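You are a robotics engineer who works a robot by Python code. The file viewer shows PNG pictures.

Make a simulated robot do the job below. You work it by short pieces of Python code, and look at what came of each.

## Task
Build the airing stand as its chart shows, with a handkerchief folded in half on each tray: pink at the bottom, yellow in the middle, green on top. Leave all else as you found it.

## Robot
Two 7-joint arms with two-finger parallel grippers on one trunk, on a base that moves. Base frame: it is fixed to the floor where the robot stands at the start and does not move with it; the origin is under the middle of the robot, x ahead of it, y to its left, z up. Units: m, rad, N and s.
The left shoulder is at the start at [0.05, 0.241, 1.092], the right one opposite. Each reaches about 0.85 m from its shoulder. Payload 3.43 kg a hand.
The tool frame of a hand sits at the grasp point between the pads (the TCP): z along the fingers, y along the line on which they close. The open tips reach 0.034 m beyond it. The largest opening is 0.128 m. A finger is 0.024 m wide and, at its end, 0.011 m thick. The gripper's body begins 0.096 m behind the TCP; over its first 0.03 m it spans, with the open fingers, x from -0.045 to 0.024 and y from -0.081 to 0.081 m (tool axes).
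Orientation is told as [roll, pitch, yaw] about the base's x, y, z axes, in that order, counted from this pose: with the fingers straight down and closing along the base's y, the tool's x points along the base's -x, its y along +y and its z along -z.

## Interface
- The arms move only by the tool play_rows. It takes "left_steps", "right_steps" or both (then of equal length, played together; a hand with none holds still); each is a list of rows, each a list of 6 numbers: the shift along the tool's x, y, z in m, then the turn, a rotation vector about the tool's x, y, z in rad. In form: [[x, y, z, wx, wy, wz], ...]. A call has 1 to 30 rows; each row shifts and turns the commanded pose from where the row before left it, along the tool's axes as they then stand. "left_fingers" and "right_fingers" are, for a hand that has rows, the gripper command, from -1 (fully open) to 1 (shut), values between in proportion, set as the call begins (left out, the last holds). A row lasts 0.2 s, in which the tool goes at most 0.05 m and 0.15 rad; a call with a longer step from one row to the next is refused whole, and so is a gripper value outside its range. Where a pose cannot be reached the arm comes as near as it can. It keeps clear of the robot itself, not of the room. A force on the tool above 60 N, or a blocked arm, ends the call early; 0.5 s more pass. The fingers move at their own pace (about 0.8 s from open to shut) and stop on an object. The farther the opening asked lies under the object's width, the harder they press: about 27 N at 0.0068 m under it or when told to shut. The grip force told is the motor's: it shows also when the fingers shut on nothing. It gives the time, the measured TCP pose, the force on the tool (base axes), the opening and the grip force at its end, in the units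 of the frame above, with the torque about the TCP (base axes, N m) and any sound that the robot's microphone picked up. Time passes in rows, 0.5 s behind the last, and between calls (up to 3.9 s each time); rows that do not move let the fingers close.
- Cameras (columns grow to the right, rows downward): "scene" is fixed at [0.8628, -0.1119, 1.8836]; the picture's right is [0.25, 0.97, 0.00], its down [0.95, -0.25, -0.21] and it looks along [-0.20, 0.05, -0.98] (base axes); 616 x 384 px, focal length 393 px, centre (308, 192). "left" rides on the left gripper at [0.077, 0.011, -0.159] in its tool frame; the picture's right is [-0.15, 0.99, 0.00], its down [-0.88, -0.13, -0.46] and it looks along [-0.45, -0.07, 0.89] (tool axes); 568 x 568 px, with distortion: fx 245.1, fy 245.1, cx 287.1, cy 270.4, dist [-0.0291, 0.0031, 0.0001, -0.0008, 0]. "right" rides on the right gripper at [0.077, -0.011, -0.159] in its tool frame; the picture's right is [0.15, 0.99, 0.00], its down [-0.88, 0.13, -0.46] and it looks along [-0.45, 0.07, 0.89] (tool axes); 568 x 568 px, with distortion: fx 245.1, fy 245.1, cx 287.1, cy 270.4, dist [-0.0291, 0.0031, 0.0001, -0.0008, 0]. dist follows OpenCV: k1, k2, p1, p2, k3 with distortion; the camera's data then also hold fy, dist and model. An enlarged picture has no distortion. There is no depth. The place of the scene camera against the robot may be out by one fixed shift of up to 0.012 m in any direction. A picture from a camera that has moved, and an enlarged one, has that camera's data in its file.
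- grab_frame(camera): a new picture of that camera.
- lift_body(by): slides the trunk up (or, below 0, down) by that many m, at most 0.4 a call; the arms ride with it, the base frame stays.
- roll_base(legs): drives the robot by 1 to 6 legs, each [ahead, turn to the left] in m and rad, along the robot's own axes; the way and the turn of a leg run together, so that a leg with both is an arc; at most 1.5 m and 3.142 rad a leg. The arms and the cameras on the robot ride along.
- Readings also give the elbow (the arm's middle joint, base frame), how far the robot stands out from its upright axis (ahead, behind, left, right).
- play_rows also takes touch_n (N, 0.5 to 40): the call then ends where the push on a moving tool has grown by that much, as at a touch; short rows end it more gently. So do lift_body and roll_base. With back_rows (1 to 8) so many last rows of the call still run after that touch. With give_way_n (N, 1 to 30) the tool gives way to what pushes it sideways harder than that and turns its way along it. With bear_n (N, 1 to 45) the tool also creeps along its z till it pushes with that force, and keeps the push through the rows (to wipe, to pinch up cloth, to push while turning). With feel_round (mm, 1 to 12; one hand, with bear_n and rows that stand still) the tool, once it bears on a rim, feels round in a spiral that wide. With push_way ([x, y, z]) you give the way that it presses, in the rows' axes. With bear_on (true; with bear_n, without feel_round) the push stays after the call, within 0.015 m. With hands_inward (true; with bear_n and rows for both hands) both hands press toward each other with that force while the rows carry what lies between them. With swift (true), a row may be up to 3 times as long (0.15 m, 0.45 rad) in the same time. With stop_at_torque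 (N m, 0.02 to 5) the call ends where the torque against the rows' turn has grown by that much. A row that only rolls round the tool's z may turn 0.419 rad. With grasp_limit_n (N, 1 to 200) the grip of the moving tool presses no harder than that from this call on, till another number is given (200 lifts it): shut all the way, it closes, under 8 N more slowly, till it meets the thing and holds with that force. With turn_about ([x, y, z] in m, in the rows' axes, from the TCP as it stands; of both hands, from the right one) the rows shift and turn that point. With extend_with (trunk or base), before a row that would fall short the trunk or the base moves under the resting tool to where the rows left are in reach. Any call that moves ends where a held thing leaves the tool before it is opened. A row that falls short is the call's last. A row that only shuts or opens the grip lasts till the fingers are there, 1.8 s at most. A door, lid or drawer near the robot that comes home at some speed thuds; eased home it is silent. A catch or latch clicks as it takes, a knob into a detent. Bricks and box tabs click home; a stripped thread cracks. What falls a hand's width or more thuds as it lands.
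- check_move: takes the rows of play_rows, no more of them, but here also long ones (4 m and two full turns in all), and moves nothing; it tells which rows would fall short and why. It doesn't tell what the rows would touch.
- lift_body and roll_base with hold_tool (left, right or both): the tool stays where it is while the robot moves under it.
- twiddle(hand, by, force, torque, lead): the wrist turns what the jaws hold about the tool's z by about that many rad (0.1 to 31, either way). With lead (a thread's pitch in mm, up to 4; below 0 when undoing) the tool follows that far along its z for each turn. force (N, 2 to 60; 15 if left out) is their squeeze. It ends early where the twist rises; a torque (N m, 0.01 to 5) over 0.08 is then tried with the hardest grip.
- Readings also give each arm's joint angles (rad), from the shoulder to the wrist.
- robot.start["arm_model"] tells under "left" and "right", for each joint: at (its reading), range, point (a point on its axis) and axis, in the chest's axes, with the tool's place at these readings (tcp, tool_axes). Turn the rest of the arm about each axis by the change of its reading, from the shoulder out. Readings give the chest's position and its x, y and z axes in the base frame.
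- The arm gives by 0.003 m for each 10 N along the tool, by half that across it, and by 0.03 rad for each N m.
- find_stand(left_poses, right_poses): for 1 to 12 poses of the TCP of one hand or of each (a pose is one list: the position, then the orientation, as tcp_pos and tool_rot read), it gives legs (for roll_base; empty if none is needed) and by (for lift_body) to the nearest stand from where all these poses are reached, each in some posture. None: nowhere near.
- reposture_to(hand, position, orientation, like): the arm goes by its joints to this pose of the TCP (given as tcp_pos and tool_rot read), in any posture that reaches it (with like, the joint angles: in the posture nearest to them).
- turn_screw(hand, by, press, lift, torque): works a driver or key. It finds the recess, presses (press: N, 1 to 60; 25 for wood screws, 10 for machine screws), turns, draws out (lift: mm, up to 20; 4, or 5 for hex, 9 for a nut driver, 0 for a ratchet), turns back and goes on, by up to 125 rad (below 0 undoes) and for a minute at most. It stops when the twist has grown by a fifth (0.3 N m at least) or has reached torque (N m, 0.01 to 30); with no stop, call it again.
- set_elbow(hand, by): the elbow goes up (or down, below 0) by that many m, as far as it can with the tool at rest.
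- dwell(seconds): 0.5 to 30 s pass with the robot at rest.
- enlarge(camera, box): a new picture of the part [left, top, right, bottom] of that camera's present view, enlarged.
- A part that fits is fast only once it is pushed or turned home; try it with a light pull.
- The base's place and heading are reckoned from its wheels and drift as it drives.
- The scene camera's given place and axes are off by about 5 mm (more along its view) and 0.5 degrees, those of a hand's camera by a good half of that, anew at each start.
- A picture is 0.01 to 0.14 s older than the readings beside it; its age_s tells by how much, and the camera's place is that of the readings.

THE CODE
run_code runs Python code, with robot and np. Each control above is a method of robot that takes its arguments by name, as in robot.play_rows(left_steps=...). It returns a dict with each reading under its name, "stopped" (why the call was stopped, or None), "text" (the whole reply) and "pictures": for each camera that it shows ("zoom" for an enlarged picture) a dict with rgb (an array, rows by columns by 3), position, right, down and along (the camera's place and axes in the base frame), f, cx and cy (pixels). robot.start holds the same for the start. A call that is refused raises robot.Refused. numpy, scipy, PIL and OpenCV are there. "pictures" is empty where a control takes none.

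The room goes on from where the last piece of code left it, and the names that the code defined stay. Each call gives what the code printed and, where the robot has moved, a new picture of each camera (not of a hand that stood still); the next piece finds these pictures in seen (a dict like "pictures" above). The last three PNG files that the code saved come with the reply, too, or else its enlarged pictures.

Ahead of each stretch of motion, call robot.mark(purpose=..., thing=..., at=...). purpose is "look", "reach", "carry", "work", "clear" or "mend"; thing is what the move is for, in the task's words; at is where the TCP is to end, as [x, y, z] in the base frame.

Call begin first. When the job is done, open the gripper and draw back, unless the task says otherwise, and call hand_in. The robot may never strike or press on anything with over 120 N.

Request:
begin()

```text
The code runs in /workdir/runs/start0.
clock: 0.0
left_tcp_pos: [0.3247, 0.1829, 0.9887]
left_tool_rot: [-0.002, 0.002, 0.004]
left_contact_force: [0.0, 0.0, 0.0]
left_moment: [0.0, 0.0, 0.0]
left_finger_gap: 0.1279
left_finger_force: 0.0
left_joint angles: [1.957, 0.887, -1.501, 2.206, -1.15, 1.716, -1.778]
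left_elbow: [0.246, 0.469, 1.173]
right_tcp_pos: [0.3026, -0.0381, 1.048]
right_tool_rot: [0.0, 0.0, -0.002]
right_contact_force: [0.0, 0.0, 0.0]
right_moment: [0.0, 0.0, 0.0]
right_finger_gap: 0.1279
right_finger_force: 0.0
right_joint angles: [2.077, 0.372, -1.422, 1.944, -1.005, 1.688, -1.496]
right_elbow: [0.308, -0.335, 1.238]
trunk travel left (down, up): [-0.264, 0.138]
robot x, y, heading: [0.0001, -0.0009, 0.005]
stands out: [0.37, 0.28, 0.53, 0.39]
chest position: [-0.0, -0.0, 1.0923]
chest axes: [[1.0, 0.0, 0.0], [0.0, 1.0, 0.0], [0.0, 0.0, 1.0]]
at 0 s; pictures: scene, right, left
```

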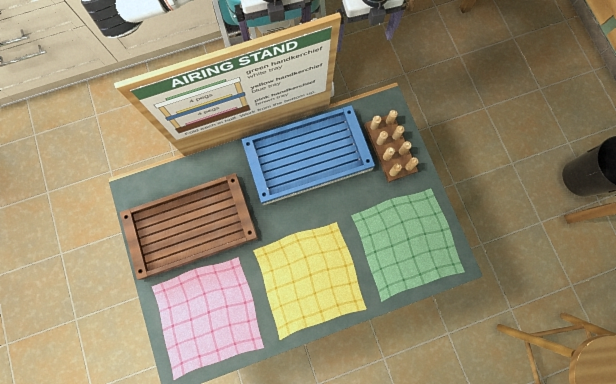

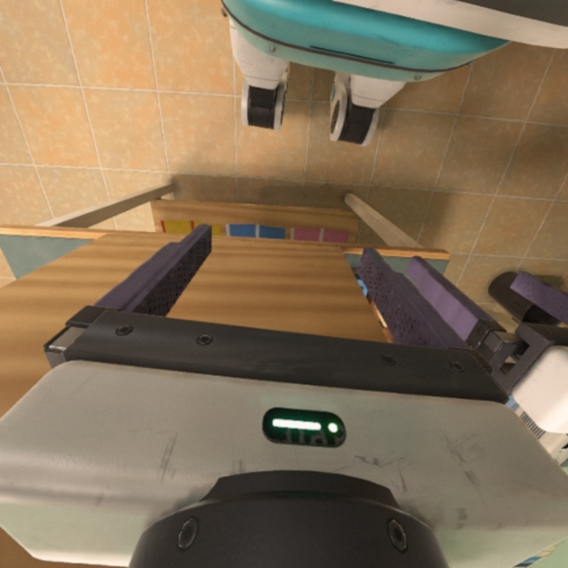

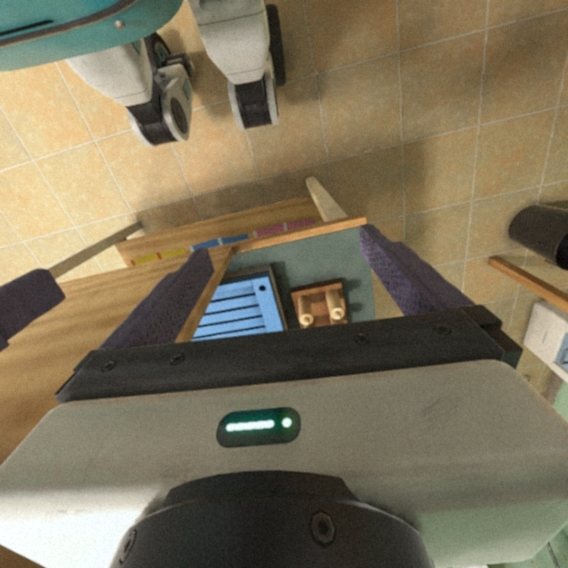

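```python
print(robot.start.keys())
for k,v in robot.start.items():
    if k not in ('pictures','text'): print(k, v)
for c,p in robot.start['pictures'].items():
    print(c,{k:v for k,v in p.items() if k!='rgb'})
from PIL import Image
r=robot.enlarge(camera='scene', box=[105,0,355,160])
print(r['text'])
print({k:v for k,v in r['pictures']['zoom'].items() if k!='rgb'}, r['pictures']['zoom']['rgb'].shape)
```

```text
dict_keys(['stopped', 'text', 'clock', 'left_tcp_pos', 'left_tool_rot', 'left_contact_force', 'left_moment', 'left_finger_gap', 'left_finger_force', 'left_joint angles', 'left_elbow', 'right_tcp_pos', 'right_tool_rot', 'right_contact_force', 'right_moment', 'right_finger_gap', 'right_finger_force', 'right_joint angles', 'right_elbow', 'trunk travel left (down, up)', 'robot x, y, heading', 'stands out', 'chest position', 'chest axes', 'pictures', 'arm_model'])
stopped None
clock 0.0
left_tcp_pos [0.3247, 0.1829, 0.9887]
left_tool_rot [-0.002, 0.002, 0.004]
left_contact_force [0.0, 0.0, 0.0]
left_moment [0.0, 0.0, 0.0]
left_finger_gap 0.1279
left_finger_force 0.0
left_joint angles [1.957, 0.887, -1.501, 2.206, -1.15, 1.716, -1.778]
left_elbow [0.246, 0.469, 1.173]
right_tcp_pos [0.3026, -0.0381, 1.048]
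right_tool_rot [0.0, 0.0, -0.002]
right_contact_force [0.0, 0.0, 0.0]
right_moment [0.0, 0.0, 0.0]
right_finger_gap 0.1279
right_finger_force 0.0
right_joint angles [2.077, 0.372, -1.422, 1.944, -1.005, 1.688, -1.496]
right_elbow [0.308, -0.335, 1.238]
trunk travel left (down, up) [-0.264, 0.138]
robot x, y, heading [0.0001, -0.0009, 0.005]
stands out [0.37, 0.28, 0.53, 0.39]
chest position [-0.0, -0.0, 1.0923]
chest axes [[1.0, 0.0, 0.0], [0.0, 1.0, 0.0], [0.0, 0.0, 1.0]]
arm_model {'left': {'at': [1.95669, 0.88575, -1.50046, 2.20662, -1.14965, 1.71514, -1.77779], 'range': [[-1.15192, 2.96706], [-0.40143, 2.56563], [-2.56563, 2.56563], [0.03491, 2.51327], [-2.86234, 2.86234], [-2.00713, 2.00713], [-3.00197, 3.00197]], 'point': [[0.05, 0.1768, 0.0], [0.05, 0.2412, 0.0], [0.1045, 0.3132, 0.0221], [0.2455, 0.4686, 0.0809], [0.2829, 0.3807, 0.1029], [0.3251, 0.1833, 0.1324], [0.325, 0.1832, 0.0774]], 'axis': [[0.0, -1.0, 0.0], [-0.3763, 0.0, 0.9265], [-0.5862, -0.7744, -0.2381], [0.4258, -0.0444, -0.9037], [-0.2066, 0.9677, -0.1449], [0.978, 0.2085, -0.0019], [0.0016, 0.0013, 1.0]], 'slides': [False, False, False, False, False, False, False], 'tcp': [0.3247, 0.1829, -0.1036], 'tool_axes': [[-1.0, -0.003, 0.0016], [-0.003, 1.0, -0.0013], [-0.0016, -0.0013, -1.0]]}, 'right': {'at': [2.07642, 0.37106, -1.42262, 1.94517, -1.00601, 1.68843, -1.49575], 'range': [[-1.15192, 2.96706], [-0.40143, 2.56563], [-2.56563, 2.56563], [0.03491, 2.51327], [-2.86234, 2.86234], [-2.00713, 2.00713], [-3.00197, 3.00197]], 'point': [[0.05, -0.1767, 0.0], [0.05, -0.2411, 0.0], [0.1258, -0.2749, 0.042], [0.3076, -0.3351, 0.146], [0.3176, -0.2401, 0.1678], [0.3028, -0.038, 0.1917], [0.3027, -0.038, 0.1367]], 'axis': [[0.0, -1.0, 0.0], [0.4843, 0.0, -0.8749], [0.8153, -0.3627, 0.4514], [-0.5259, -0.1376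, 0.8393], [-0.0726, 0.9905, 0.1169], [-0.9973, -0.0732, 0.0008], [-0.0007, -0.0005, -1.0]], 'slides': [False, False, False, False, False, False, False], 'tcp': [0.3026, -0.0381, -0.0443], 'tool_axes': [[-1.0, 0.0018, 0.0007], [0.0018, 1.0, -0.0005], [-0.0007, -0.0005, -1.0]]}}
scene {'position': array([ 0.8628, -0.1119,  1.8836]), 'right': array([0.2549, 0.967 , 0.    ]), 'down': array([ 0.9451, -0.2492, -0.2112]), 'along': array([-0.2043,  0.0538, -0.9774]), 'f': 393.1, 'cx': 308.0, 'cy': 192.0, 'age_s': 0.095}
right {'position': array([ 0.2254, -0.0499,  1.2083]), 'right': array([-1.453e-01,  9.894e-01, -8.000e-04]), 'down': array([0.8814, 0.1298, 0.4541]), 'along': array([ 0.4494,  0.0652, -0.8909]), 'f': 245.1, 'cx': 287.1, 'cy': 270.4, 'fy': 245.1, 'dist': array([-0.0291,  0.0031,  0.0001, -0.0008,  0.    ]), 'model': 'radial', 'age_s': 0.03}
left {'position': array([0.248 , 0.1947, 1.1481]), 'right': array([ 0.1429,  0.9898, -0.0023]), 'down': array([ 0.8822, -0.1264,  0.4538]), 'along': array([ 0.4489, -0.0668, -0.8911]), 'f': 245.1, 'cx': 287.1, 'cy': 270.4, 'fy': 245.1, 'dist': array([-0.0291,  0.0031,  0.0001, -0.0008,  0.    ]), 'model': 'radial', 'age_s': 0.042}
2.40 times; it has an f, cx and cy of its own
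{'position': array([ 0.8628, -0.1119,  1.8836]), 'right': array([0.2549, 0.967 , 0.    ]), 'down': array([ 0.9451, -0.2492, -0.2112]), 'along': array([-0.2043,  0.0538, -0.9774]), 'f': 943.5, 'cx': 495.2, 'cy': 460.8, 'age_s': 0.095} (384, 616, 3)
at 0 s; pictures: 002_zoom.png
```

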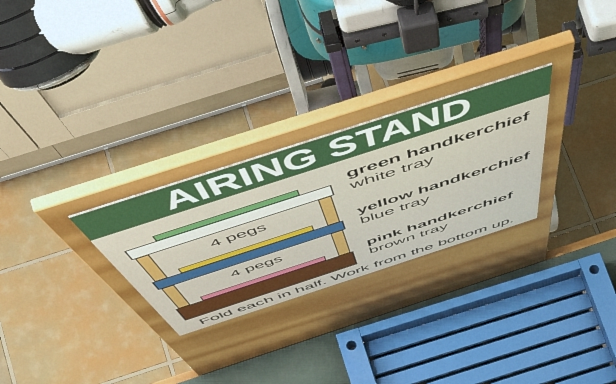

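```python
Z={}
def zoom(cam,box,name=None):
    r=robot.enlarge(camera=cam, box=box)
    p=r['pictures']['zoom']
    if name: Z[name]=p
    return p
for n,b in [('blue',[235,95,385,215]),('pegs',[355,100,435,190]),('brown',[110,165,270,290])]:
    p=zoom('scene',b,n); print(n,p['f'],p['cx'],p['cy'],p['rgb'].shape)
```

```text
blue 1258.1 301.6 310.4 (384, 616, 3)
pegs 1677.4 -63.2 392.5 (384, 616, 3)
brown 1207.7 670.5 82.9 (384, 616, 3)
at 0 s; pictures: 003_zoom.png, 004_zoom.png, 005_zoom.png
```

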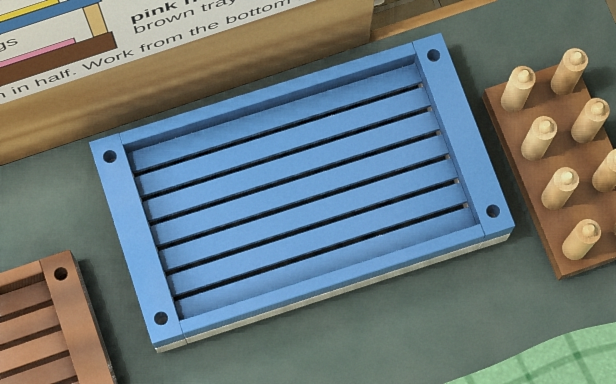

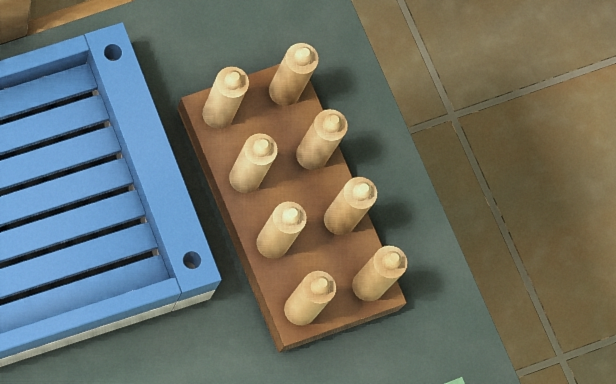

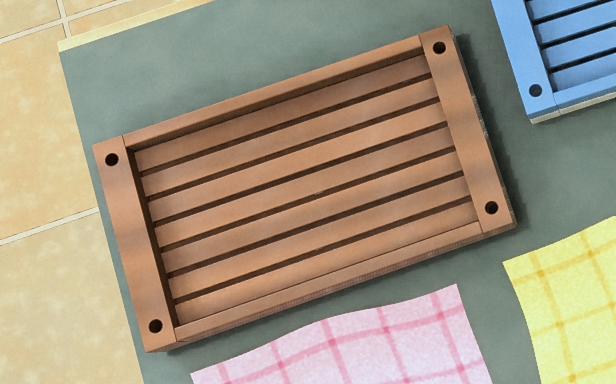

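```python
import cv2
from scipy.spatial.transform import Rotation as Rot
np.set_printoptions(precision=4,suppress=True)
def ray(p,u,v):
    if 'dist' in p:
        K=np.array([[p['f'],0,p['cx']],[0,p.get('fy',p['f']),p['cy']],[0,0,1]])
        x,y=cv2.undistortPoints(np.array([[[u,v]]],float),K,np.array(p['dist'],float))[0,0]
    else:
        x=(u-p['cx'])/p['f']; y=(v-p['cy'])/p['f']
    d=np.array(p['along'])+x*np.array(p['right'])+y*np.array(p['down'])
    return np.array(p['position'],float), d/np.linalg.norm(d)
def onz(p,u,v,z):
    o,d=ray(p,u,v); return o+d*(z-o[2])/d[2]
def proj(p,X):
    X=np.array(X,float)-p['position']
    c=np.array([X@p['right'],X@p['down'],X@p['along']])
    x,y=c[0]/c[2],c[1]/c[2]
    if 'dist' in p:
        k1,k2,p1,p2,k3=p['dist']; r2=x*x+y*y
        s=1+k1*r2+k2*r2*r2+k3*r2**3
        x,y=x*s+2*p1*x*y+p2*(r2+2*x*x), y*s+p1*(r2+2*y*y)+2*p2*x*y
    return np.array([p['cx']+p['f']*x,p['cy']+p.get('fy',p['f'])*y])
def tri(obs):
    A=np.zeros((3,3));b=np.zeros(3)
    R=[ray(*o) for o in obs]
    for o,d in R:
        M=np.eye(3)-np.outer(d,d);A+=M;b+=M@o
    X=np.linalg.solve(A,b)
    return X,[float(np.linalg.norm(np.cross(X-o,d))) for o,d in R]
S0=robot.start['pictures']
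p=zoom('left',[215,205,395,385],'L1')
p=zoom('right',[180,170,460,330],'R1')
p=zoom('scene',[330,60,450,150],'S1')
```

```text
at 0 s; pictures: 006_zoom.png, 007_zoom.png, 008_zoom.png
```

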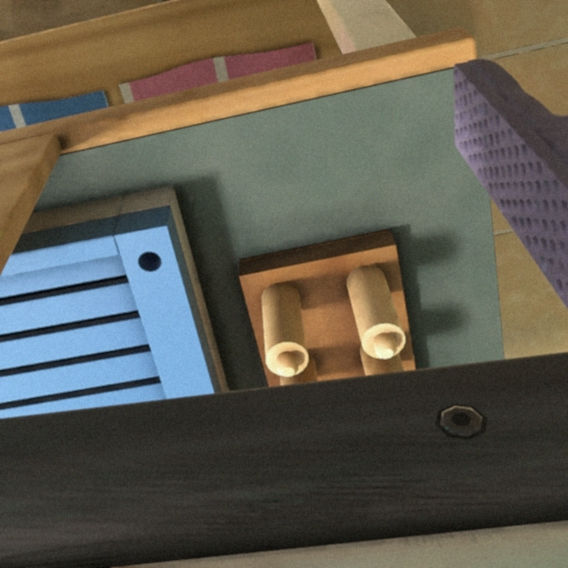

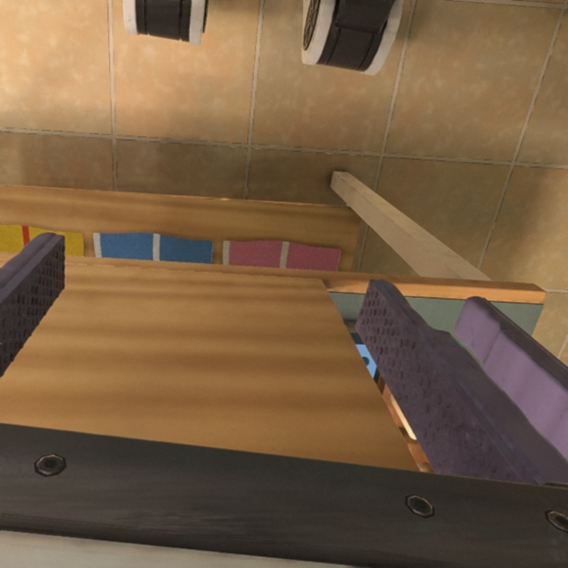

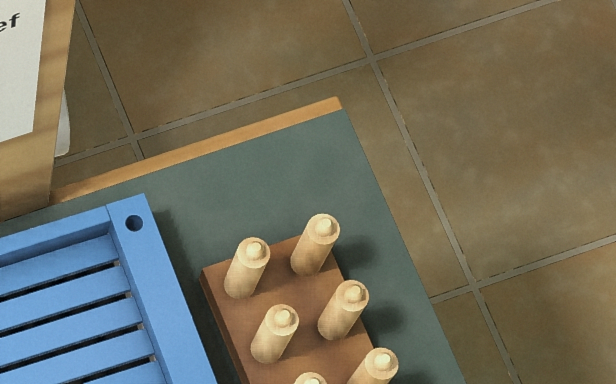

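```python
L,S=Z['L1'],Z['S1']
for n,a,b in [('hole',(150,261),(134,223)),('peg1 tip',(288,362),(254,248)),('peg2 tip',(386,345),(324,224)),('tray corner',(168,206),(145,194)),('rack corner',(240,274),(201,268)),('strip corner',(473,38),(338,97))]:
    print(n,tri([(L,*a),(S,*b)]))
```

```text
hole (array([0.441 , 0.125 , 0.8144]), [0.001689289337687425, 0.0016892893376873673])
peg1 tip (array([0.4901, 0.189 , 0.8459]), [0.0007476305814717904, 0.0007476305814719004])
peg2 tip (array([0.4859, 0.2378, 0.8469]), [0.00020979805582797899, 0.00020979805582789347])
tray corner (array([0.4174, 0.1393, 0.8035]), [0.00015478874456787854, 0.000154788744567908])
rack corner (array([0.4734, 0.1673, 0.7853]), [0.001582885099064992, 0.0015828850990649921])
strip corner (array([0.3646, 0.3037, 0.7651]), [0.0008499366724628618, 0.0008499366724630435])
at 0 s; pictures: none, as the robot has not moved
```

```python
sc=S0['scene']
for n,uv,z in [('tbl NL',(399,83),.76),('tbl NR',(110,180),.76),('tbl FL',(483,278),.76),('tbl FRish',(162,384),.76),('tbl FRish2',(199,383),.76),
 ('pink',(152,286),.76),('pink',(238,257),.76),('pink',(264,348),.76),('pink',(174,379),.76),
 ('yel',(253,250),.76),('yel',(337,222),.76),('yel',(367,309),.76),('yel',(279,340),.76),
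 ('grn',(351,215),.76),('grn',(431,189),.76),('grn',(464,272),.76),('grn',(382,302),.76),
 ('board base R',(183,153),.76),('board base L',(331,106),.76)]:
    print(n,onz(sc,*uv,z))
for n,uv in [('bh',(111,159)),('bh',(439,48)),('bh',(491,207)),('bh',(155,326))]:
    print(n,onz(Z['brown'],*uv,.785))
for n,uv in [('bl',(110,156)),('bl',(433,55)),('bl',(493,211)),('bl',(161,318))]:
    print(n,onz(Z['blue'],*uv,.81))
print(tri([(sc,339,13),(S0['left'],235,248)]))
big=Image.fromarray(sc['rgb']).resize((1848,1152),Image.LANCZOS); big.save('scene_big.png')
```

```text
tbl NL [0.3647 0.3121 0.76  ]
tbl NR [ 0.4444 -0.6045  0.76  ]
tbl FL [0.9901 0.3599 0.76  ]
tbl FRish [ 1.0319 -0.556   0.76  ]
tbl FRish2 [ 1.0545 -0.4608  0.76  ]
pink [ 0.7759 -0.5377  0.76  ]
pink [ 0.7591 -0.289   0.76  ]
pink [ 1.0134 -0.2742  0.76  ]
pink [ 1.0279 -0.523   0.76  ]
yel [ 0.7508 -0.2437  0.76  ]
yel [0.7346 0.0081 0.76  ]
yel [0.9873 0.0229 0.76  ]
yel [ 1.0039 -0.2303  0.76  ]
grn [0.7253 0.0527 0.76  ]
grn [0.7111 0.3006 0.76  ]
grn [0.961  0.3141 0.76  ]
grn [0.98   0.0682 0.76  ]
board base R [ 0.4174 -0.3809  0.76  ]
board base L [0.3848 0.0871 0.76  ]
bh [ 0.5713 -0.5664  0.785 ]
bh [ 0.5456 -0.2526  0.785 ]
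bh [ 0.7033 -0.2389  0.785 ]
bh [ 0.7305 -0.5526  0.785 ]
bl [ 0.4576 -0.1829  0.81  ]
bl [0.4383 0.1241 0.81  ]
bl [0.5944 0.1346 0.81  ]
bl [ 0.6137 -0.1731  0.81  ]
(array([0.2805, 0.142 , 1.0323]), [0.021732554926826353, 0.02173255492682637])
at 0 s; pictures: scene_big.png
```

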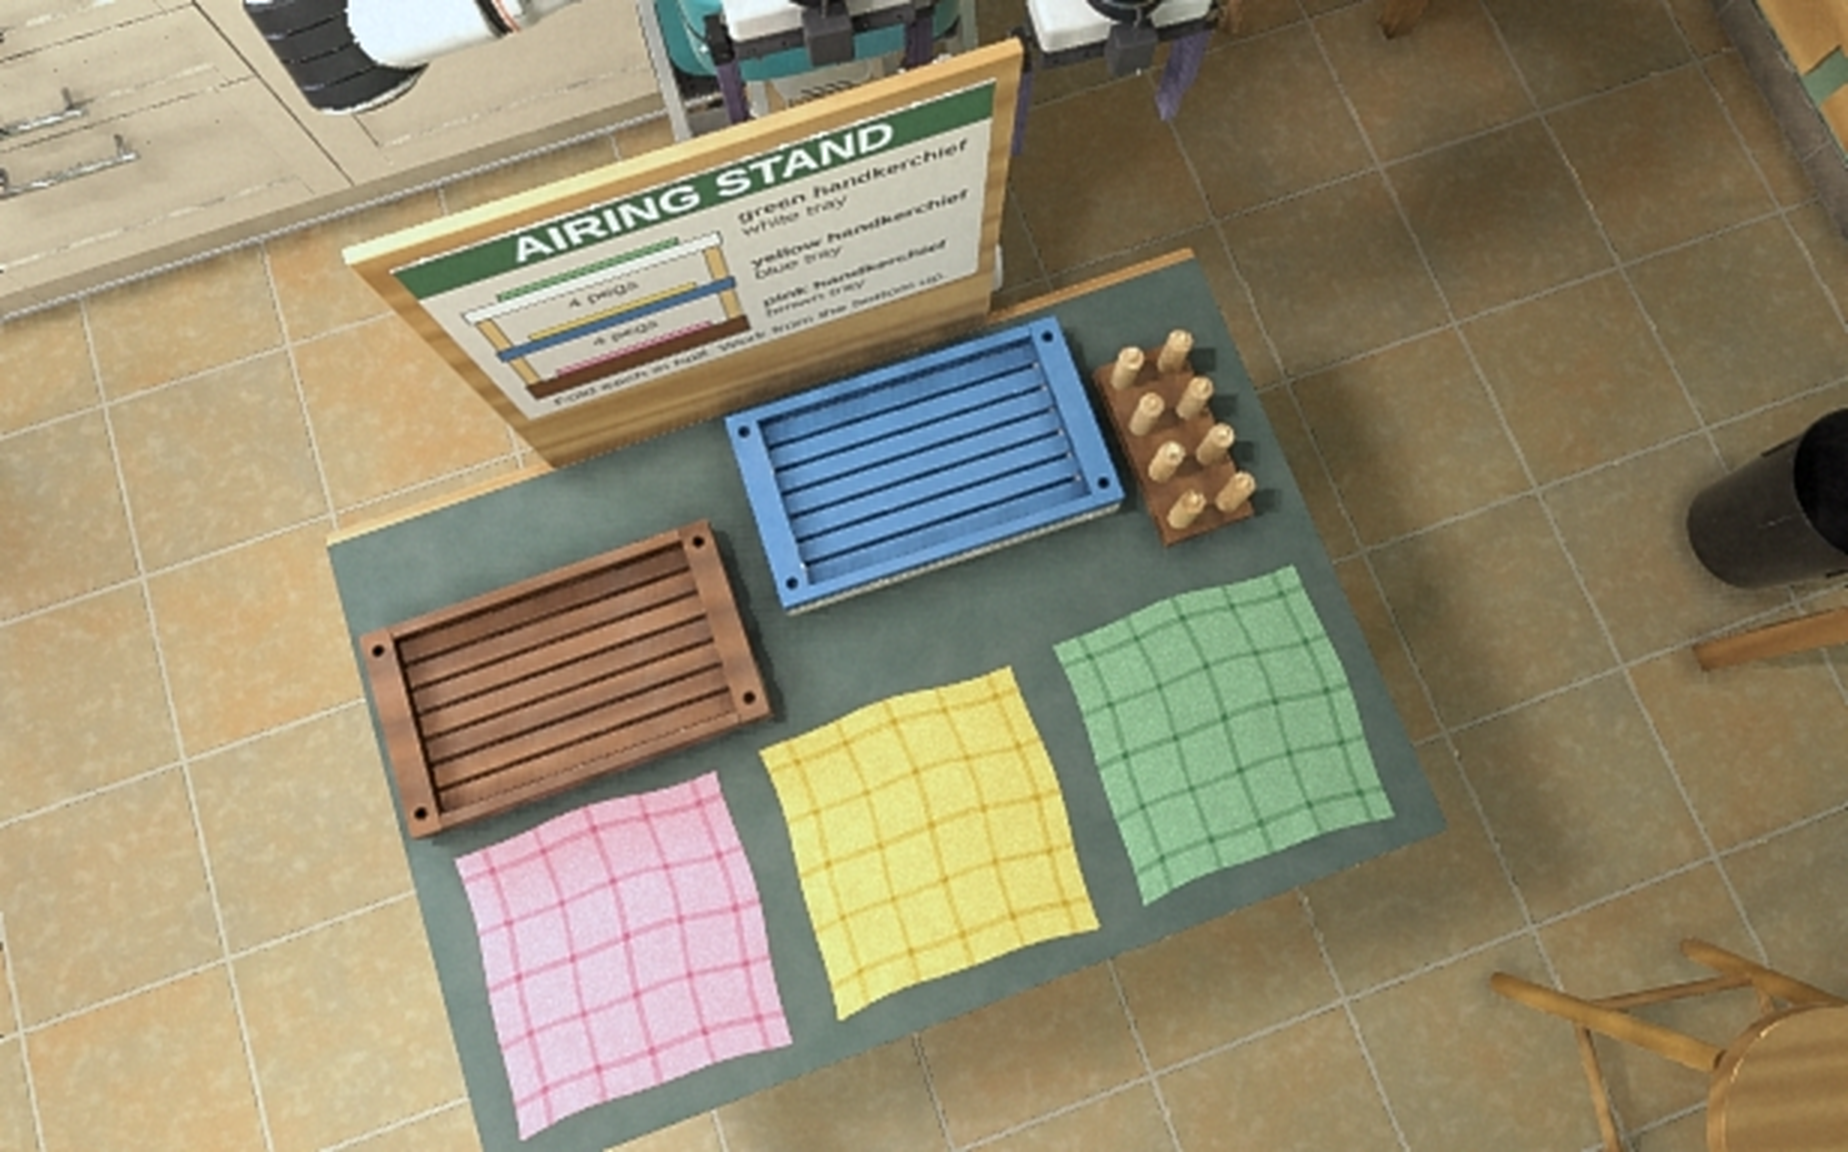

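```python
def projN(p,X):
    X=np.asarray(X,float)-p['position']
    a=X@p['along']; x=(X@p['right'])/a; y=(X@p['down'])/a
    r2=x*x+y*y
    if 'dist' in p:
        k1,k2,p1,p2,k3=p['dist']; 
        s=1+k1*r2+k2*r2*r2+k3*r2**3
        x,y=x*s+2*p1*x*y+p2*(r2+2*x*x), y*s+p1*(r2+2*y*y)+2*p2*x*y
    u=p['cx']+p['f']*x; v=p['cy']+p.get('fy',p['f'])*y
    bad=(a<=0.01)|(r2>5)
    u=np.where(bad,-100,u); v=np.where(bad,-100,v)
    return u,v
def topview(p,z,xr,yr,res,grid=None):
    # rows: x increasing downward; cols: y increasing rightward
    xs=np.arange(xr[0],xr[1],res); ys=np.arange(yr[0],yr[1],res)
    X,Y=np.meshgrid(xs,ys,indexing='ij')
    u,v=projN(p,np.stack([X,Y,np.full_like(X,z)],-1))
    im=cv2.remap(np.ascontiguousarray(p['rgb']),u.astype(np.float32),v.astype(np.float32),cv2.INTER_CUBIC)
    if grid:
        for gx in np.arange(np.ceil(xr[0]/grid)*grid,xr[1],grid):
            r=int(round((gx-xr[0])/res)); cv2.line(im,(0,r),(im.shape[1],r),(0,0,255),1); cv2.putText(im,'%.2f'%gx,(2,r-2),0,0.4,(255,0,0),1)
        for gy in np.arange(np.ceil(yr[0]/grid)*grid,yr[1],grid):
            c=int(round((gy-yr[0])/res)); cv2.line(im,(c,0),(c,im.shape[0]),(0,0,255),1); cv2.putText(im,'%.2f'%gy,(c+2,12),0,0.4,(255,0,0),1)
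    return im
for c in ['scene','left','right']:
    Image.fromarray(topview(S0[c],0,(-1.5,2.2),(-2.2,2.2),0.004,0.5)).save(f'floor_{c}.png')
```

```text
at 0 s; pictures: floor_scene.png, floor_left.png, floor_right.png
```

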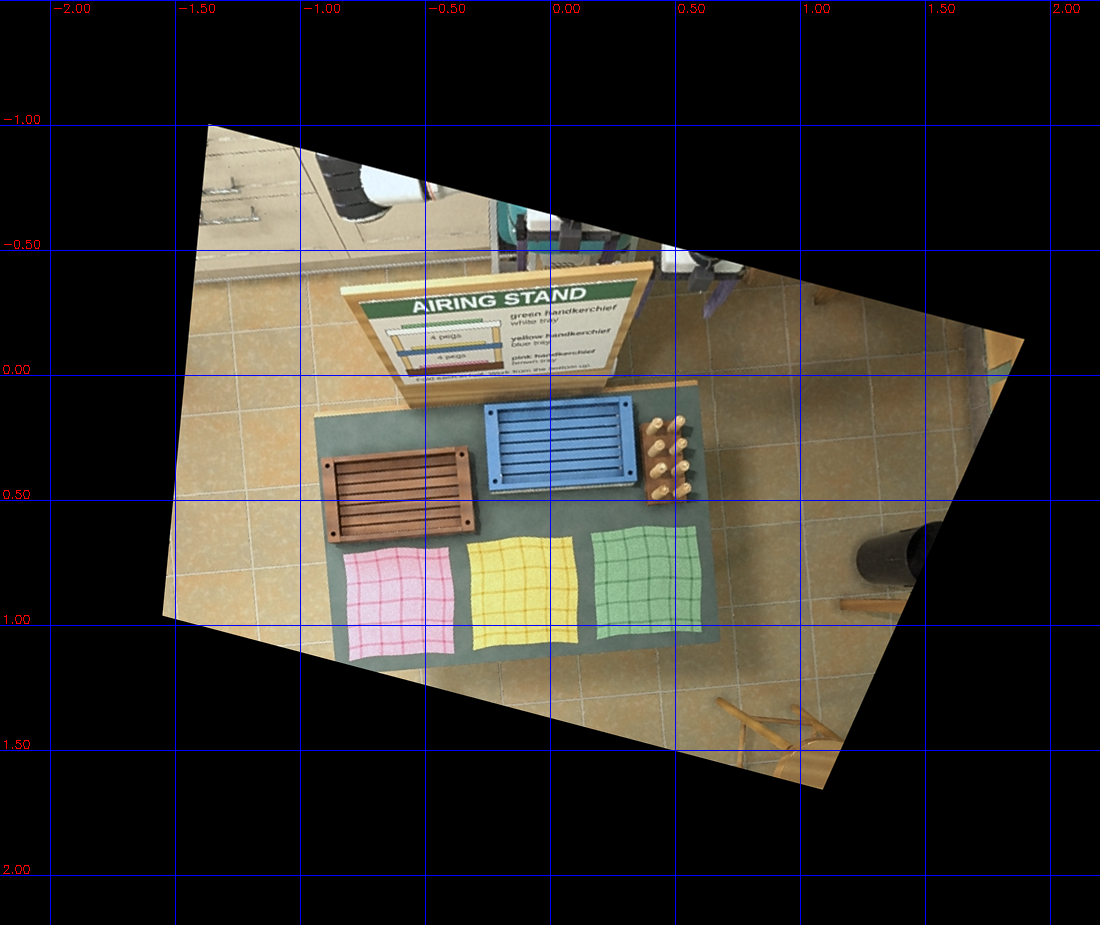

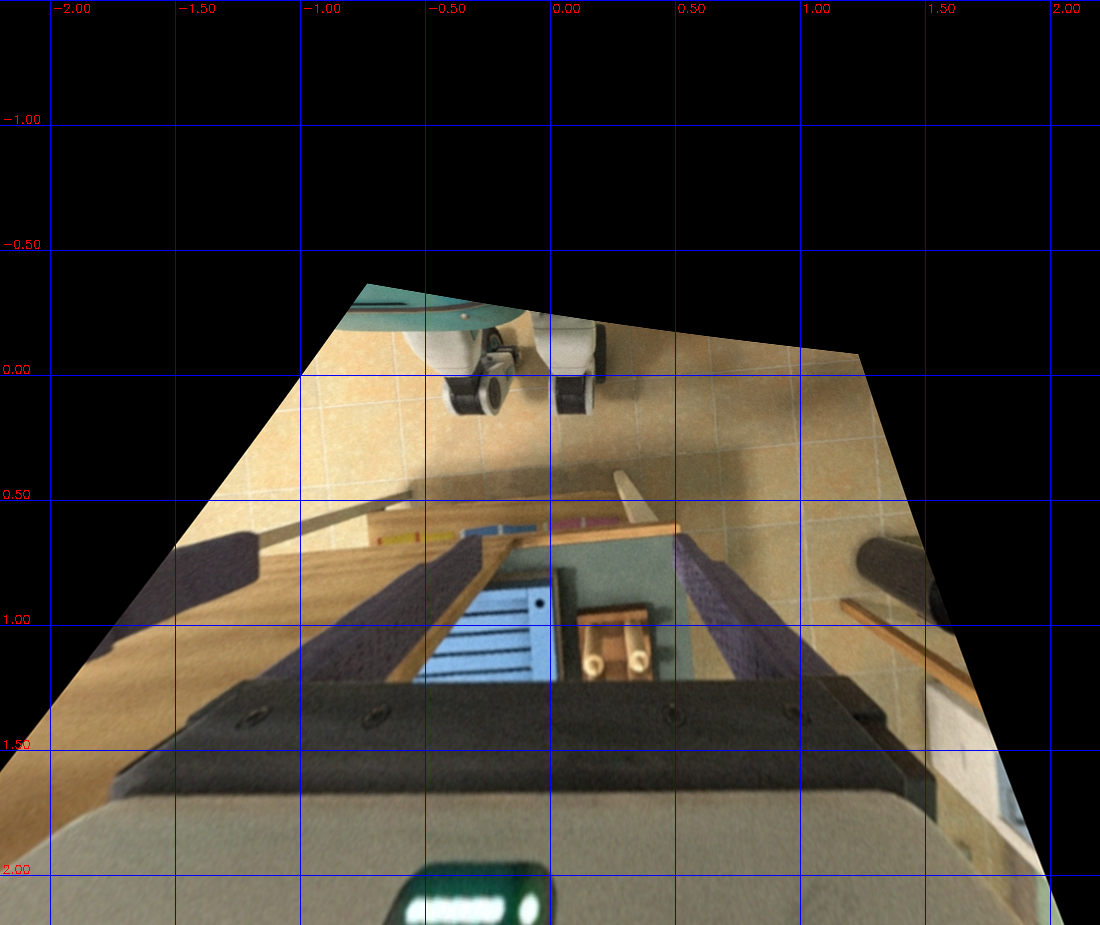

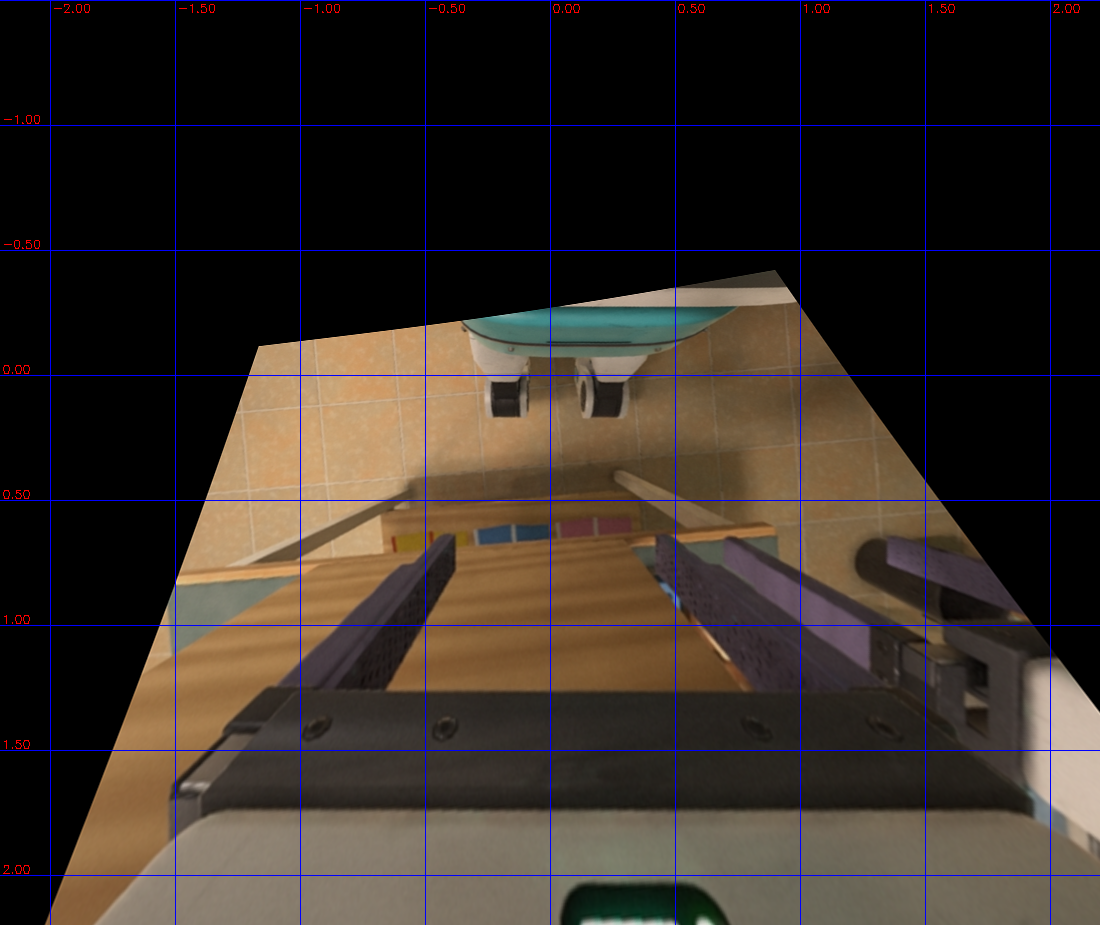

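```python
p=zoom('scene',[0,0,240,150],'cab')
p=zoom('right',[200,0,520,200],'Rb')
p=zoom('left',[0,0,320,200],'Lb')
a=np.array([0.4174,-0.3809,.76]);b=np.array([0.3848,0.0871,.76]);n=np.cross(b-a,[0,0,1]);n/=np.linalg.norm(n)
for uv in [(115,87),(339,14)]:
    o,d=ray(sc,*uv); print(o+d*((a-o)@n)/(d@n))
```

```text
[ 0.4176 -0.3831  1.1789]
[0.3855 0.0775 1.196 ]
at 0 s; pictures: 009_zoom.png, 010_zoom.png, 011_zoom.png
```

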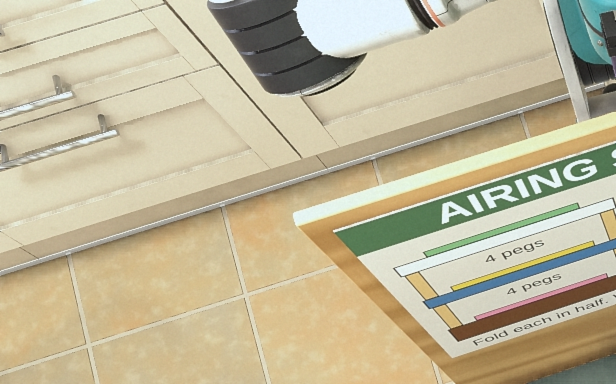

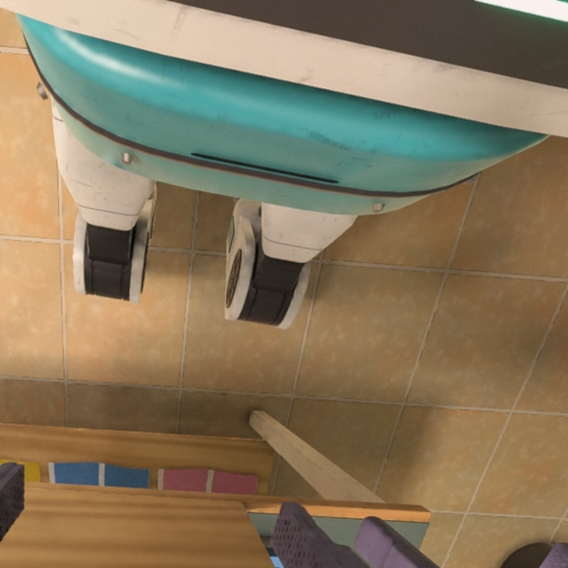

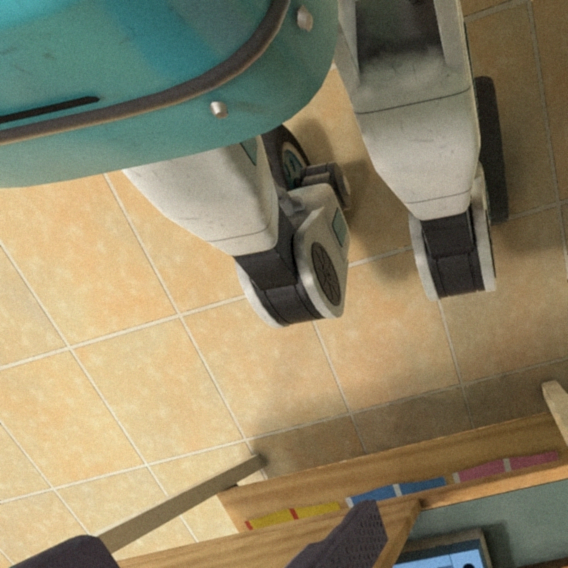

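```python
print(tri([(Z['Rb'],379,207),(Z['Lb'],219,108)]))
print('knee R',tri([(Z['Rb'],110,298),(Z['Lb'],298,321)]))
print('knee L',tri([(Z['Rb'],260,322),(Z['Lb'],462,293)]))
print('leg foot L',tri([(Z['Rb'],256,412),(Z['Lb'],550,383)]))
print('shelf corner', tri([(Z['Lb'],216,491),(S0['right'],151,202)]))
print('wheel L',[onz(Z['Lb'],*uv,0.1) for uv in [(485,77),(505,215)]])
AM=robot.start['arm_model']
def fk(h,q,full=False):
    m=AM[h]; R=np.eye(3); t=np.zeros(3); pts=[];axs=[]
    for i in range(7):
        p=R@np.array(m['point'][i])+t; a=np.array(m['axis'][i]); a=R@(a/np.linalg.norm(a))
        pts.append(p);axs.append(a)
        Ri=Rot.from_rotvec(a*(q[i]-m['at'][i])).as_matrix()
        R=Ri@R; t=Ri@(t-p)+p
    tcp=R@np.array(m['tcp'])+t; T=R@np.array(m['tool_axes']).T
    return (tcp,T,np.array(pts),np.array(axs)) if full else (tcp,T)
R0=np.diag([-1.,1,-1])
def rpy2R(r): return Rot.from_euler('xyz',r).as_matrix()@R0
def R2rpy(R): return Rot.from_matrix(R@R0.T).as_euler('xyz')
for h in ['left','right']:
    print(h,fk(h,robot.start[h+'_joint angles']))
    print(fk(h,[0,0,0,0.035,0,0,0],True))
```

```text
(array([0.1402, 0.0762, 0.8933]), [0.00044963393706022906, 0.00044963393706029384])
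knee R (array([ 0.1907, -0.1231,  0.4442]), [0.0007616851703229671, 0.0007616851703229335])
knee L (array([0.1882, 0.1277, 0.4213]), [0.0011704866118697741, 0.0011704866118697405])
leg foot L (array([ 0.3917,  0.2799, -0.0341]), [0.00040733095680566325, 0.00040733095680547574])
shelf corner (array([ 0.4984, -0.5671,  0.205 ]), [0.004905921282705421, 0.0049059212827054785])
wheel L [array([-0.1628,  0.2054,  0.1   ]), array([0.0414, 0.2115, 0.1   ])]
left (array([ 0.325 ,  0.1834, -0.1035]), array([[-1.    , -0.0047, -0.0016],
       [-0.0047,  1.    , -0.0008],
       [ 0.0016, -0.0008, -1.    ]]))
(array([ 0.0687,  0.2412, -0.8463]), array([[-0.9994, -0.    ,  0.0349],
       [-0.    ,  1.    ,  0.    ],
       [-0.0349,  0.    , -0.9994]]), array([[ 0.05  ,  0.1768,  0.    ],
       [ 0.05  ,  0.2412,  0.    ],
       [ 0.05  ,  0.2412, -0.093 ],
       [ 0.07  ,  0.2412, -0.31  ],
       [ 0.0533,  0.2413, -0.4066],
       [ 0.0605,  0.2412, -0.6104],
       [ 0.0624,  0.2413, -0.6654]]), array([[ 0.    , -1.    ,  0.    ],
       [ 1.    ,  0.    , -0.0001],
       [ 0.0001, -0.    ,  1.    ],
       [-0.    , -1.    , -0.0001],
       [-0.0348, -0.0001,  0.9994],
       [ 0.0001, -1.    , -0.0001],
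       [-0.0349, -0.    ,  0.9994]]))
right (array([ 0.3028, -0.038 , -0.0437]), array([[-1.    ,  0.003 , -0.0011],
       [ 0.003 ,  1.    ,  0.0014],
       [ 0.0011,  0.0014, -1.    ]]))
(array([ 0.0688, -0.2412, -0.8464]), array([[-0.9994,  0.0001,  0.035 ],
       [ 0.0001,  1.    , -0.    ],
       [-0.035 , -0.    , -0.9994]]), array([[ 0.05  , -0.1767,  0.    ],
       [ 0.05  , -0.2411,  0.    ],
       [ 0.05  , -0.2412, -0.093 ],
       [ 0.0701, -0.2412, -0.31  ],
       [ 0.0535, -0.2411, -0.4066],
       [ 0.0606, -0.2411, -0.6105],
       [ 0.0625, -0.2412, -0.6655]]), array([[ 0.    , -1.    ,  0.    ],
       [-1.    ,  0.    ,  0.0001],
       [ 0.    , -0.0001, -1.    ],
       [-0.0001, -1.    ,  0.0001],
       [ 0.035 , -0.0001, -0.9994],
       [-0.0001, -1.    ,  0.0001],
       [ 0.035 , -0.    , -0.9994]]))
at 0 s; pictures: none, as the robot has not moved
```

```python
from scipy.spatial.transform import Slerp
from scipy.interpolate import PchipInterpolator
print('board back corner',tri([(Z['R1'],322,279),(Z['L1'],57,135)]))
st=robot.start
def pose(h): return np.array(st[h+'_tcp_pos'],float), rpy2R(st[h+'_tool_rot'])
def RZ(a): return Rot.from_rotvec([0,0,a]).as_matrix()
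def RY(a): return Rot.from_rotvec([0,a,0]).as_matrix()
def RX(a): return Rot.from_rotvec([a,0,0]).as_matrix()
def ori(yaw=0,pitch=0,spin=0,lean=0):
    # yaw: heading in which the fingers lean; pitch: lean from straight down; spin about tool z
    return RZ(yaw)@RY(-pitch)@RX(lean)@R0@RZ(spin)
def ang(Ra,Rb): return np.linalg.norm(Rot.from_matrix(Ra.T@Rb).as_rotvec())
def dense(wps,n=40):
    # smooth curve through way poses; wps: list of (p,R)
    P=np.array([w[0] for w in wps],float); k=len(wps)
    if k==2:
        s=np.linspace(0,1,n+1); return P[0]+s[:,None]*(P[1]-P[0]), Slerp([0,1],Rot.from_matrix([w[1] for w in wps]))(s)
    return None
def curve(paths,n=30):
    # paths: {hand:[(p,R),...]} with equal counts; common parameter
    hs=list(paths); k=len(paths[hs[0]])
    d=[max(max(np.linalg.norm(np.array(paths[h][i+1][0])-paths[h][i][0]),ang(paths[h][i][1],paths[h][i+1][1])/3,1e-4) for h in hs) for i in range(k-1)]
    t=np.r_[0,np.cumsum(d)]
    F={}
    for h in hs:
        P=np.array([w[0] for w in paths[h]],float)
        f=PchipInterpolator(t,P); s=Slerp(t,Rot.from_matrix([w[1] for w in paths[h]]))
        F[h]=(f,s)
    return t,F
def plan(paths,v=0.042,w=0.13,ease=True,start=None):
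    paths={h:[(start or {}).get(h,pose(h))]+[(np.array(p,float),R) for p,R in paths[h]] for h in paths}
    t,F=curve(paths)
    tt=np.linspace(0,t[-1],400); cost=np.zeros(399)
    for h in F:
        P=F[h][0](tt); Rr=F[h][1](tt)
        cost=np.maximum(cost,np.maximum(np.linalg.norm(np.diff(P,axis=0),axis=1)/v,(Rr[:-1].inv()*Rr[1:]).magnitude()/w))
    c=np.r_[0,np.cumsum(cost+1e-9)]; tot=c[-1]
    n=max(1,int(np.ceil(tot+(1.0 if ease else 0))))
    wts=np.ones(n)
    if ease and n>=3: wts[0]=wts[-1]=0.5
    s=np.r_[0,np.cumsum(wts)]/wts.sum()*tot
    ts=np.clip(np.interp(s,c,tt),0,t[-1])
    out={}
    for h in F:
        P=F[h][0](ts); Rr=F[h][1](ts).as_matrix()
        out[h]=[list(map(float,np.r_[Rr[i].T@(P[i+1]-P[i]),Rot.from_matrix(Rr[i].T@Rr[i+1]).as_rotvec()])) for i in range(n)]
    return out
def show(r=None):
    r=r or st
    print('t',r['clock'],'stopped',r['stopped'],'base',r['robot x, y, heading'],'chest z',r['chest position'][2],'out',r['stands out'])
    for h in ['left','right']:
        print(' ',h,r[h+'_tcp_pos'],r[h+'_tool_rot'],'F',r[h+'_contact_force'],'M',r[h+'_moment'],'gap',r[h+'_finger_gap'],r[h+'_finger_force'],'q',r[h+'_joint angles'],'el',r[h+'_elbow'])
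    for k in r:
        if k not in robot.start and k!='pictures': print('  ',k,r[k])
def upd(r):
    global st
    st=r; return r
def chk(paths,**kw):
    rows=plan(paths,**kw); n=len(next(iter(rows.values())))
    if n>30: rows=plan(paths,**{**kw,'v':kw.get('v',0.042)*n/27,'w':kw.get('w',0.13)*n/27})
    r=robot.check_move(**{h+'_steps':rows[h] for h in rows}); print(n,'rows:',r['text']); return r
def go(paths,fingers=None,v=0.042,w=0.13,ease=True,hold=0,quiet=False,**kw):
    rows=plan(paths,v,w,ease)
    for h in rows: rows[h]+= [[0.]*6]*hold
    n=len(next(iter(rows.values())))
    k=int(np.ceil(n/30)); m=int(np.ceil(n/k))
    for i in range(0,n,m):
        a={h+'_steps':rows[h][i:i+m] for h in rows}
        if i==0 and fingers: a.update({h+'_fingers':fingers[h] for h in fingers})
        r=upd(robot.play_rows(**a,**kw))
        if r['stopped']: break
    if not quiet: show()
    return r
def gapcmd(g): return float(np.clip(1-2*g/0.128,-1,1))
pl,Rl=pose('left');pr,Rr=pose('right')
dz=0.135
P={'left':[((0.315,0.19,1.25-dz),ori(0,0.1)),((0.46,0.2,1.29-dz),ori(0,0.87))],
   'right':[((0.30,-0.06,1.26-dz),ori(0,0.1)),((0.46,-0.13,1.29-dz),ori(0,0.87))]}
chk(P)
```

```text
board back corner (array([0.3875, 0.0797, 0.7573]), [0.0010225950550620407, 0.0010225950550622727])
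11 rows: every row is in reach
at 0 s; pictures: scene
```

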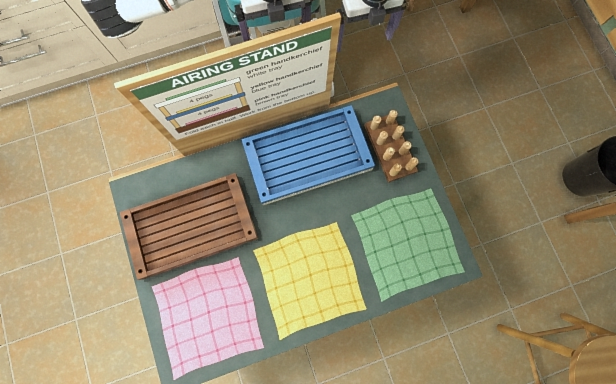

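```python
robot.mark(purpose='clear',thing='hands above the chart board, to drive round the table',at=[0.46,-0.13,1.29])
upd(robot.lift_body(by=0.135)); show()
if not st['stopped']:
    go({'left':[((0.315,0.19,1.25),ori(0,0.1)),((0.46,0.2,1.29),ori(0,0.87))],
        'right':[((0.30,-0.06,1.26),ori(0,0.1)),((0.46,-0.13,1.29),ori(0,0.87))]})
print(st['text'])
```

```text
t 2.3 stopped None base [0.0001, -0.0009, 0.005] chest z 1.2274 out [0.37, 0.28, 0.53, 0.39]
  left [0.325, 0.1832, 1.1232] [-0.002, 0.002, 0.004] F [-0.4, 0.8, 0.6] M [-0.13, 0.05, -0.15] gap 0.1279 0.0 q [1.953, 0.887, -1.499, 2.208, -1.152, 1.716, -1.777] el [0.246, 0.469, 1.308]
  right [0.3028, -0.0381, 1.1823] [0.0, 0.0, -0.002] F [0.3, 0.4, 0.9] M [-0.02, 0.07, 0.16] gap 0.1279 0.1 q [2.075, 0.372, -1.422, 1.946, -1.007, 1.688, -1.494] el [0.308, -0.335, 1.373]
t 5.0 stopped None base [0.0001, -0.0009, 0.005] chest z 1.2282 out [0.49, 0.28, 0.54, 0.48]
  left [0.46, 0.1992, 1.2907] [0.0, -0.871, -0.002] F [-1.7, 0.2, -0.8] M [-0.21, -0.11, -0.32] gap 0.1279 0.1 q [2.283, 0.93, -1.525, 2.183, -1.696, 1.557, -1.892] el [0.202, 0.4781, 1.36]
  right [0.4599, -0.1299, 1.2911] [-0.002, -0.864, 0.004] F [-0.7, -0.3, 2.2] M [-0.05, 0.22, 0.23] gap 0.1279 0.1 q [2.274, 0.691, -1.515, 2.114, -1.702, 1.593, -1.726] el [0.241, -0.423, 1.392]
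   left joints allow a turn about the tool's z of [1.047, -4.887]
   right joints allow a turn about the tool's z of [4.712, -1.222]
clock: 5.0
left_tcp_pos: [0.46, 0.1992, 1.2907]
left_tool_rot: [0.0, -0.871, -0.002]
left_contact_force: [-1.7, 0.2, -0.8]
left_moment: [-0.21, -0.11, -0.32]
left_finger_gap: 0.1279
left_finger_force: 0.1
left_joint angles: [2.283, 0.93, -1.525, 2.183, -1.696, 1.557, -1.892]
left_elbow: [0.202, 0.4781, 1.36]
right_tcp_pos: [0.4599, -0.1299, 1.2911]
right_tool_rot: [-0.002, -0.864, 0.004]
right_contact_force: [-0.7, -0.3, 2.2]
right_moment: [-0.05, 0.22, 0.23]
right_finger_gap: 0.1279
right_finger_force: 0.1
right_joint angles: [2.274, 0.691, -1.515, 2.114, -1.702, 1.593, -1.726]
right_elbow: [0.241, -0.423, 1.392]
left joints allow a turn about the tool's z of: [1.047, -4.887]
right joints allow a turn about the tool's z of: [4.712, -1.222]
trunk travel left (down, up): [-0.399, 0.003]
robot x, y, heading: [0.0001, -0.0009, 0.005]
stands out: [0.49, 0.28, 0.54, 0.48]
chest position: [-0.0002, 0.0001, 1.2282]
chest axes: [[1.0, 0.0, 0.0002], [0.0, 1.0, 0.0], [-0.0002, 0.0, 1.0]]
at 5 s; pictures: scene, right, left
```

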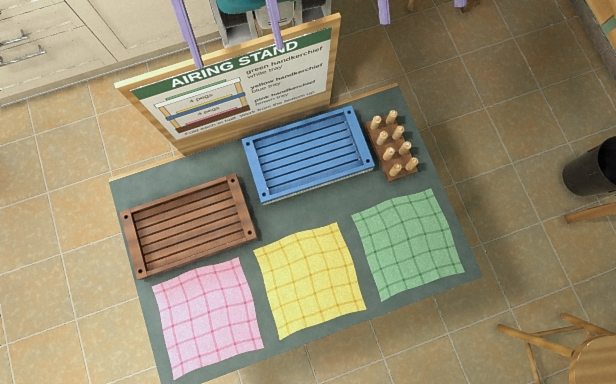

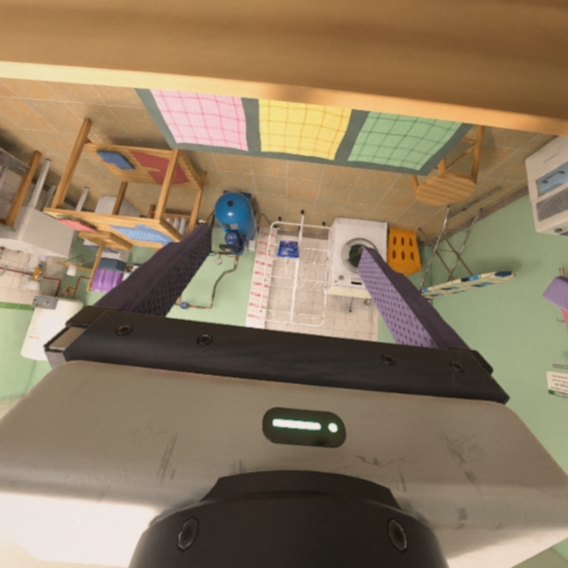

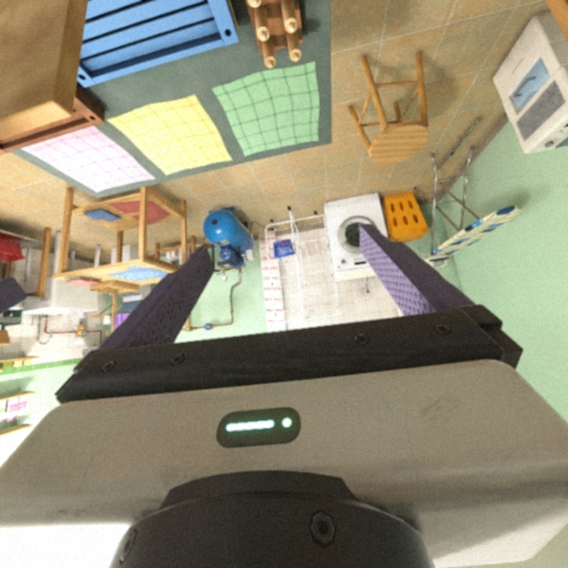

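```python
V1=seen
for c in ['left','right']:
    Image.fromarray(topview(V1[c],0,(-0.5,4.0),(-3.2,2.0),0.005,0.5)).save(f'floor_{c}.png')
p=zoom('right',[0,60,260,320],'Rr')
Image.fromarray(p['rgb'][::-1,::-1]).resize((1000,1000),Image.LANCZOS).save('rr.png')
print(V1['left']['position'],V1['right']['position'])
```

```text
[0.2887 0.2111 1.3343] [ 0.2887 -0.1421  1.3369]
at 5 s; pictures: floor_left.png, floor_right.png, rr.png
```

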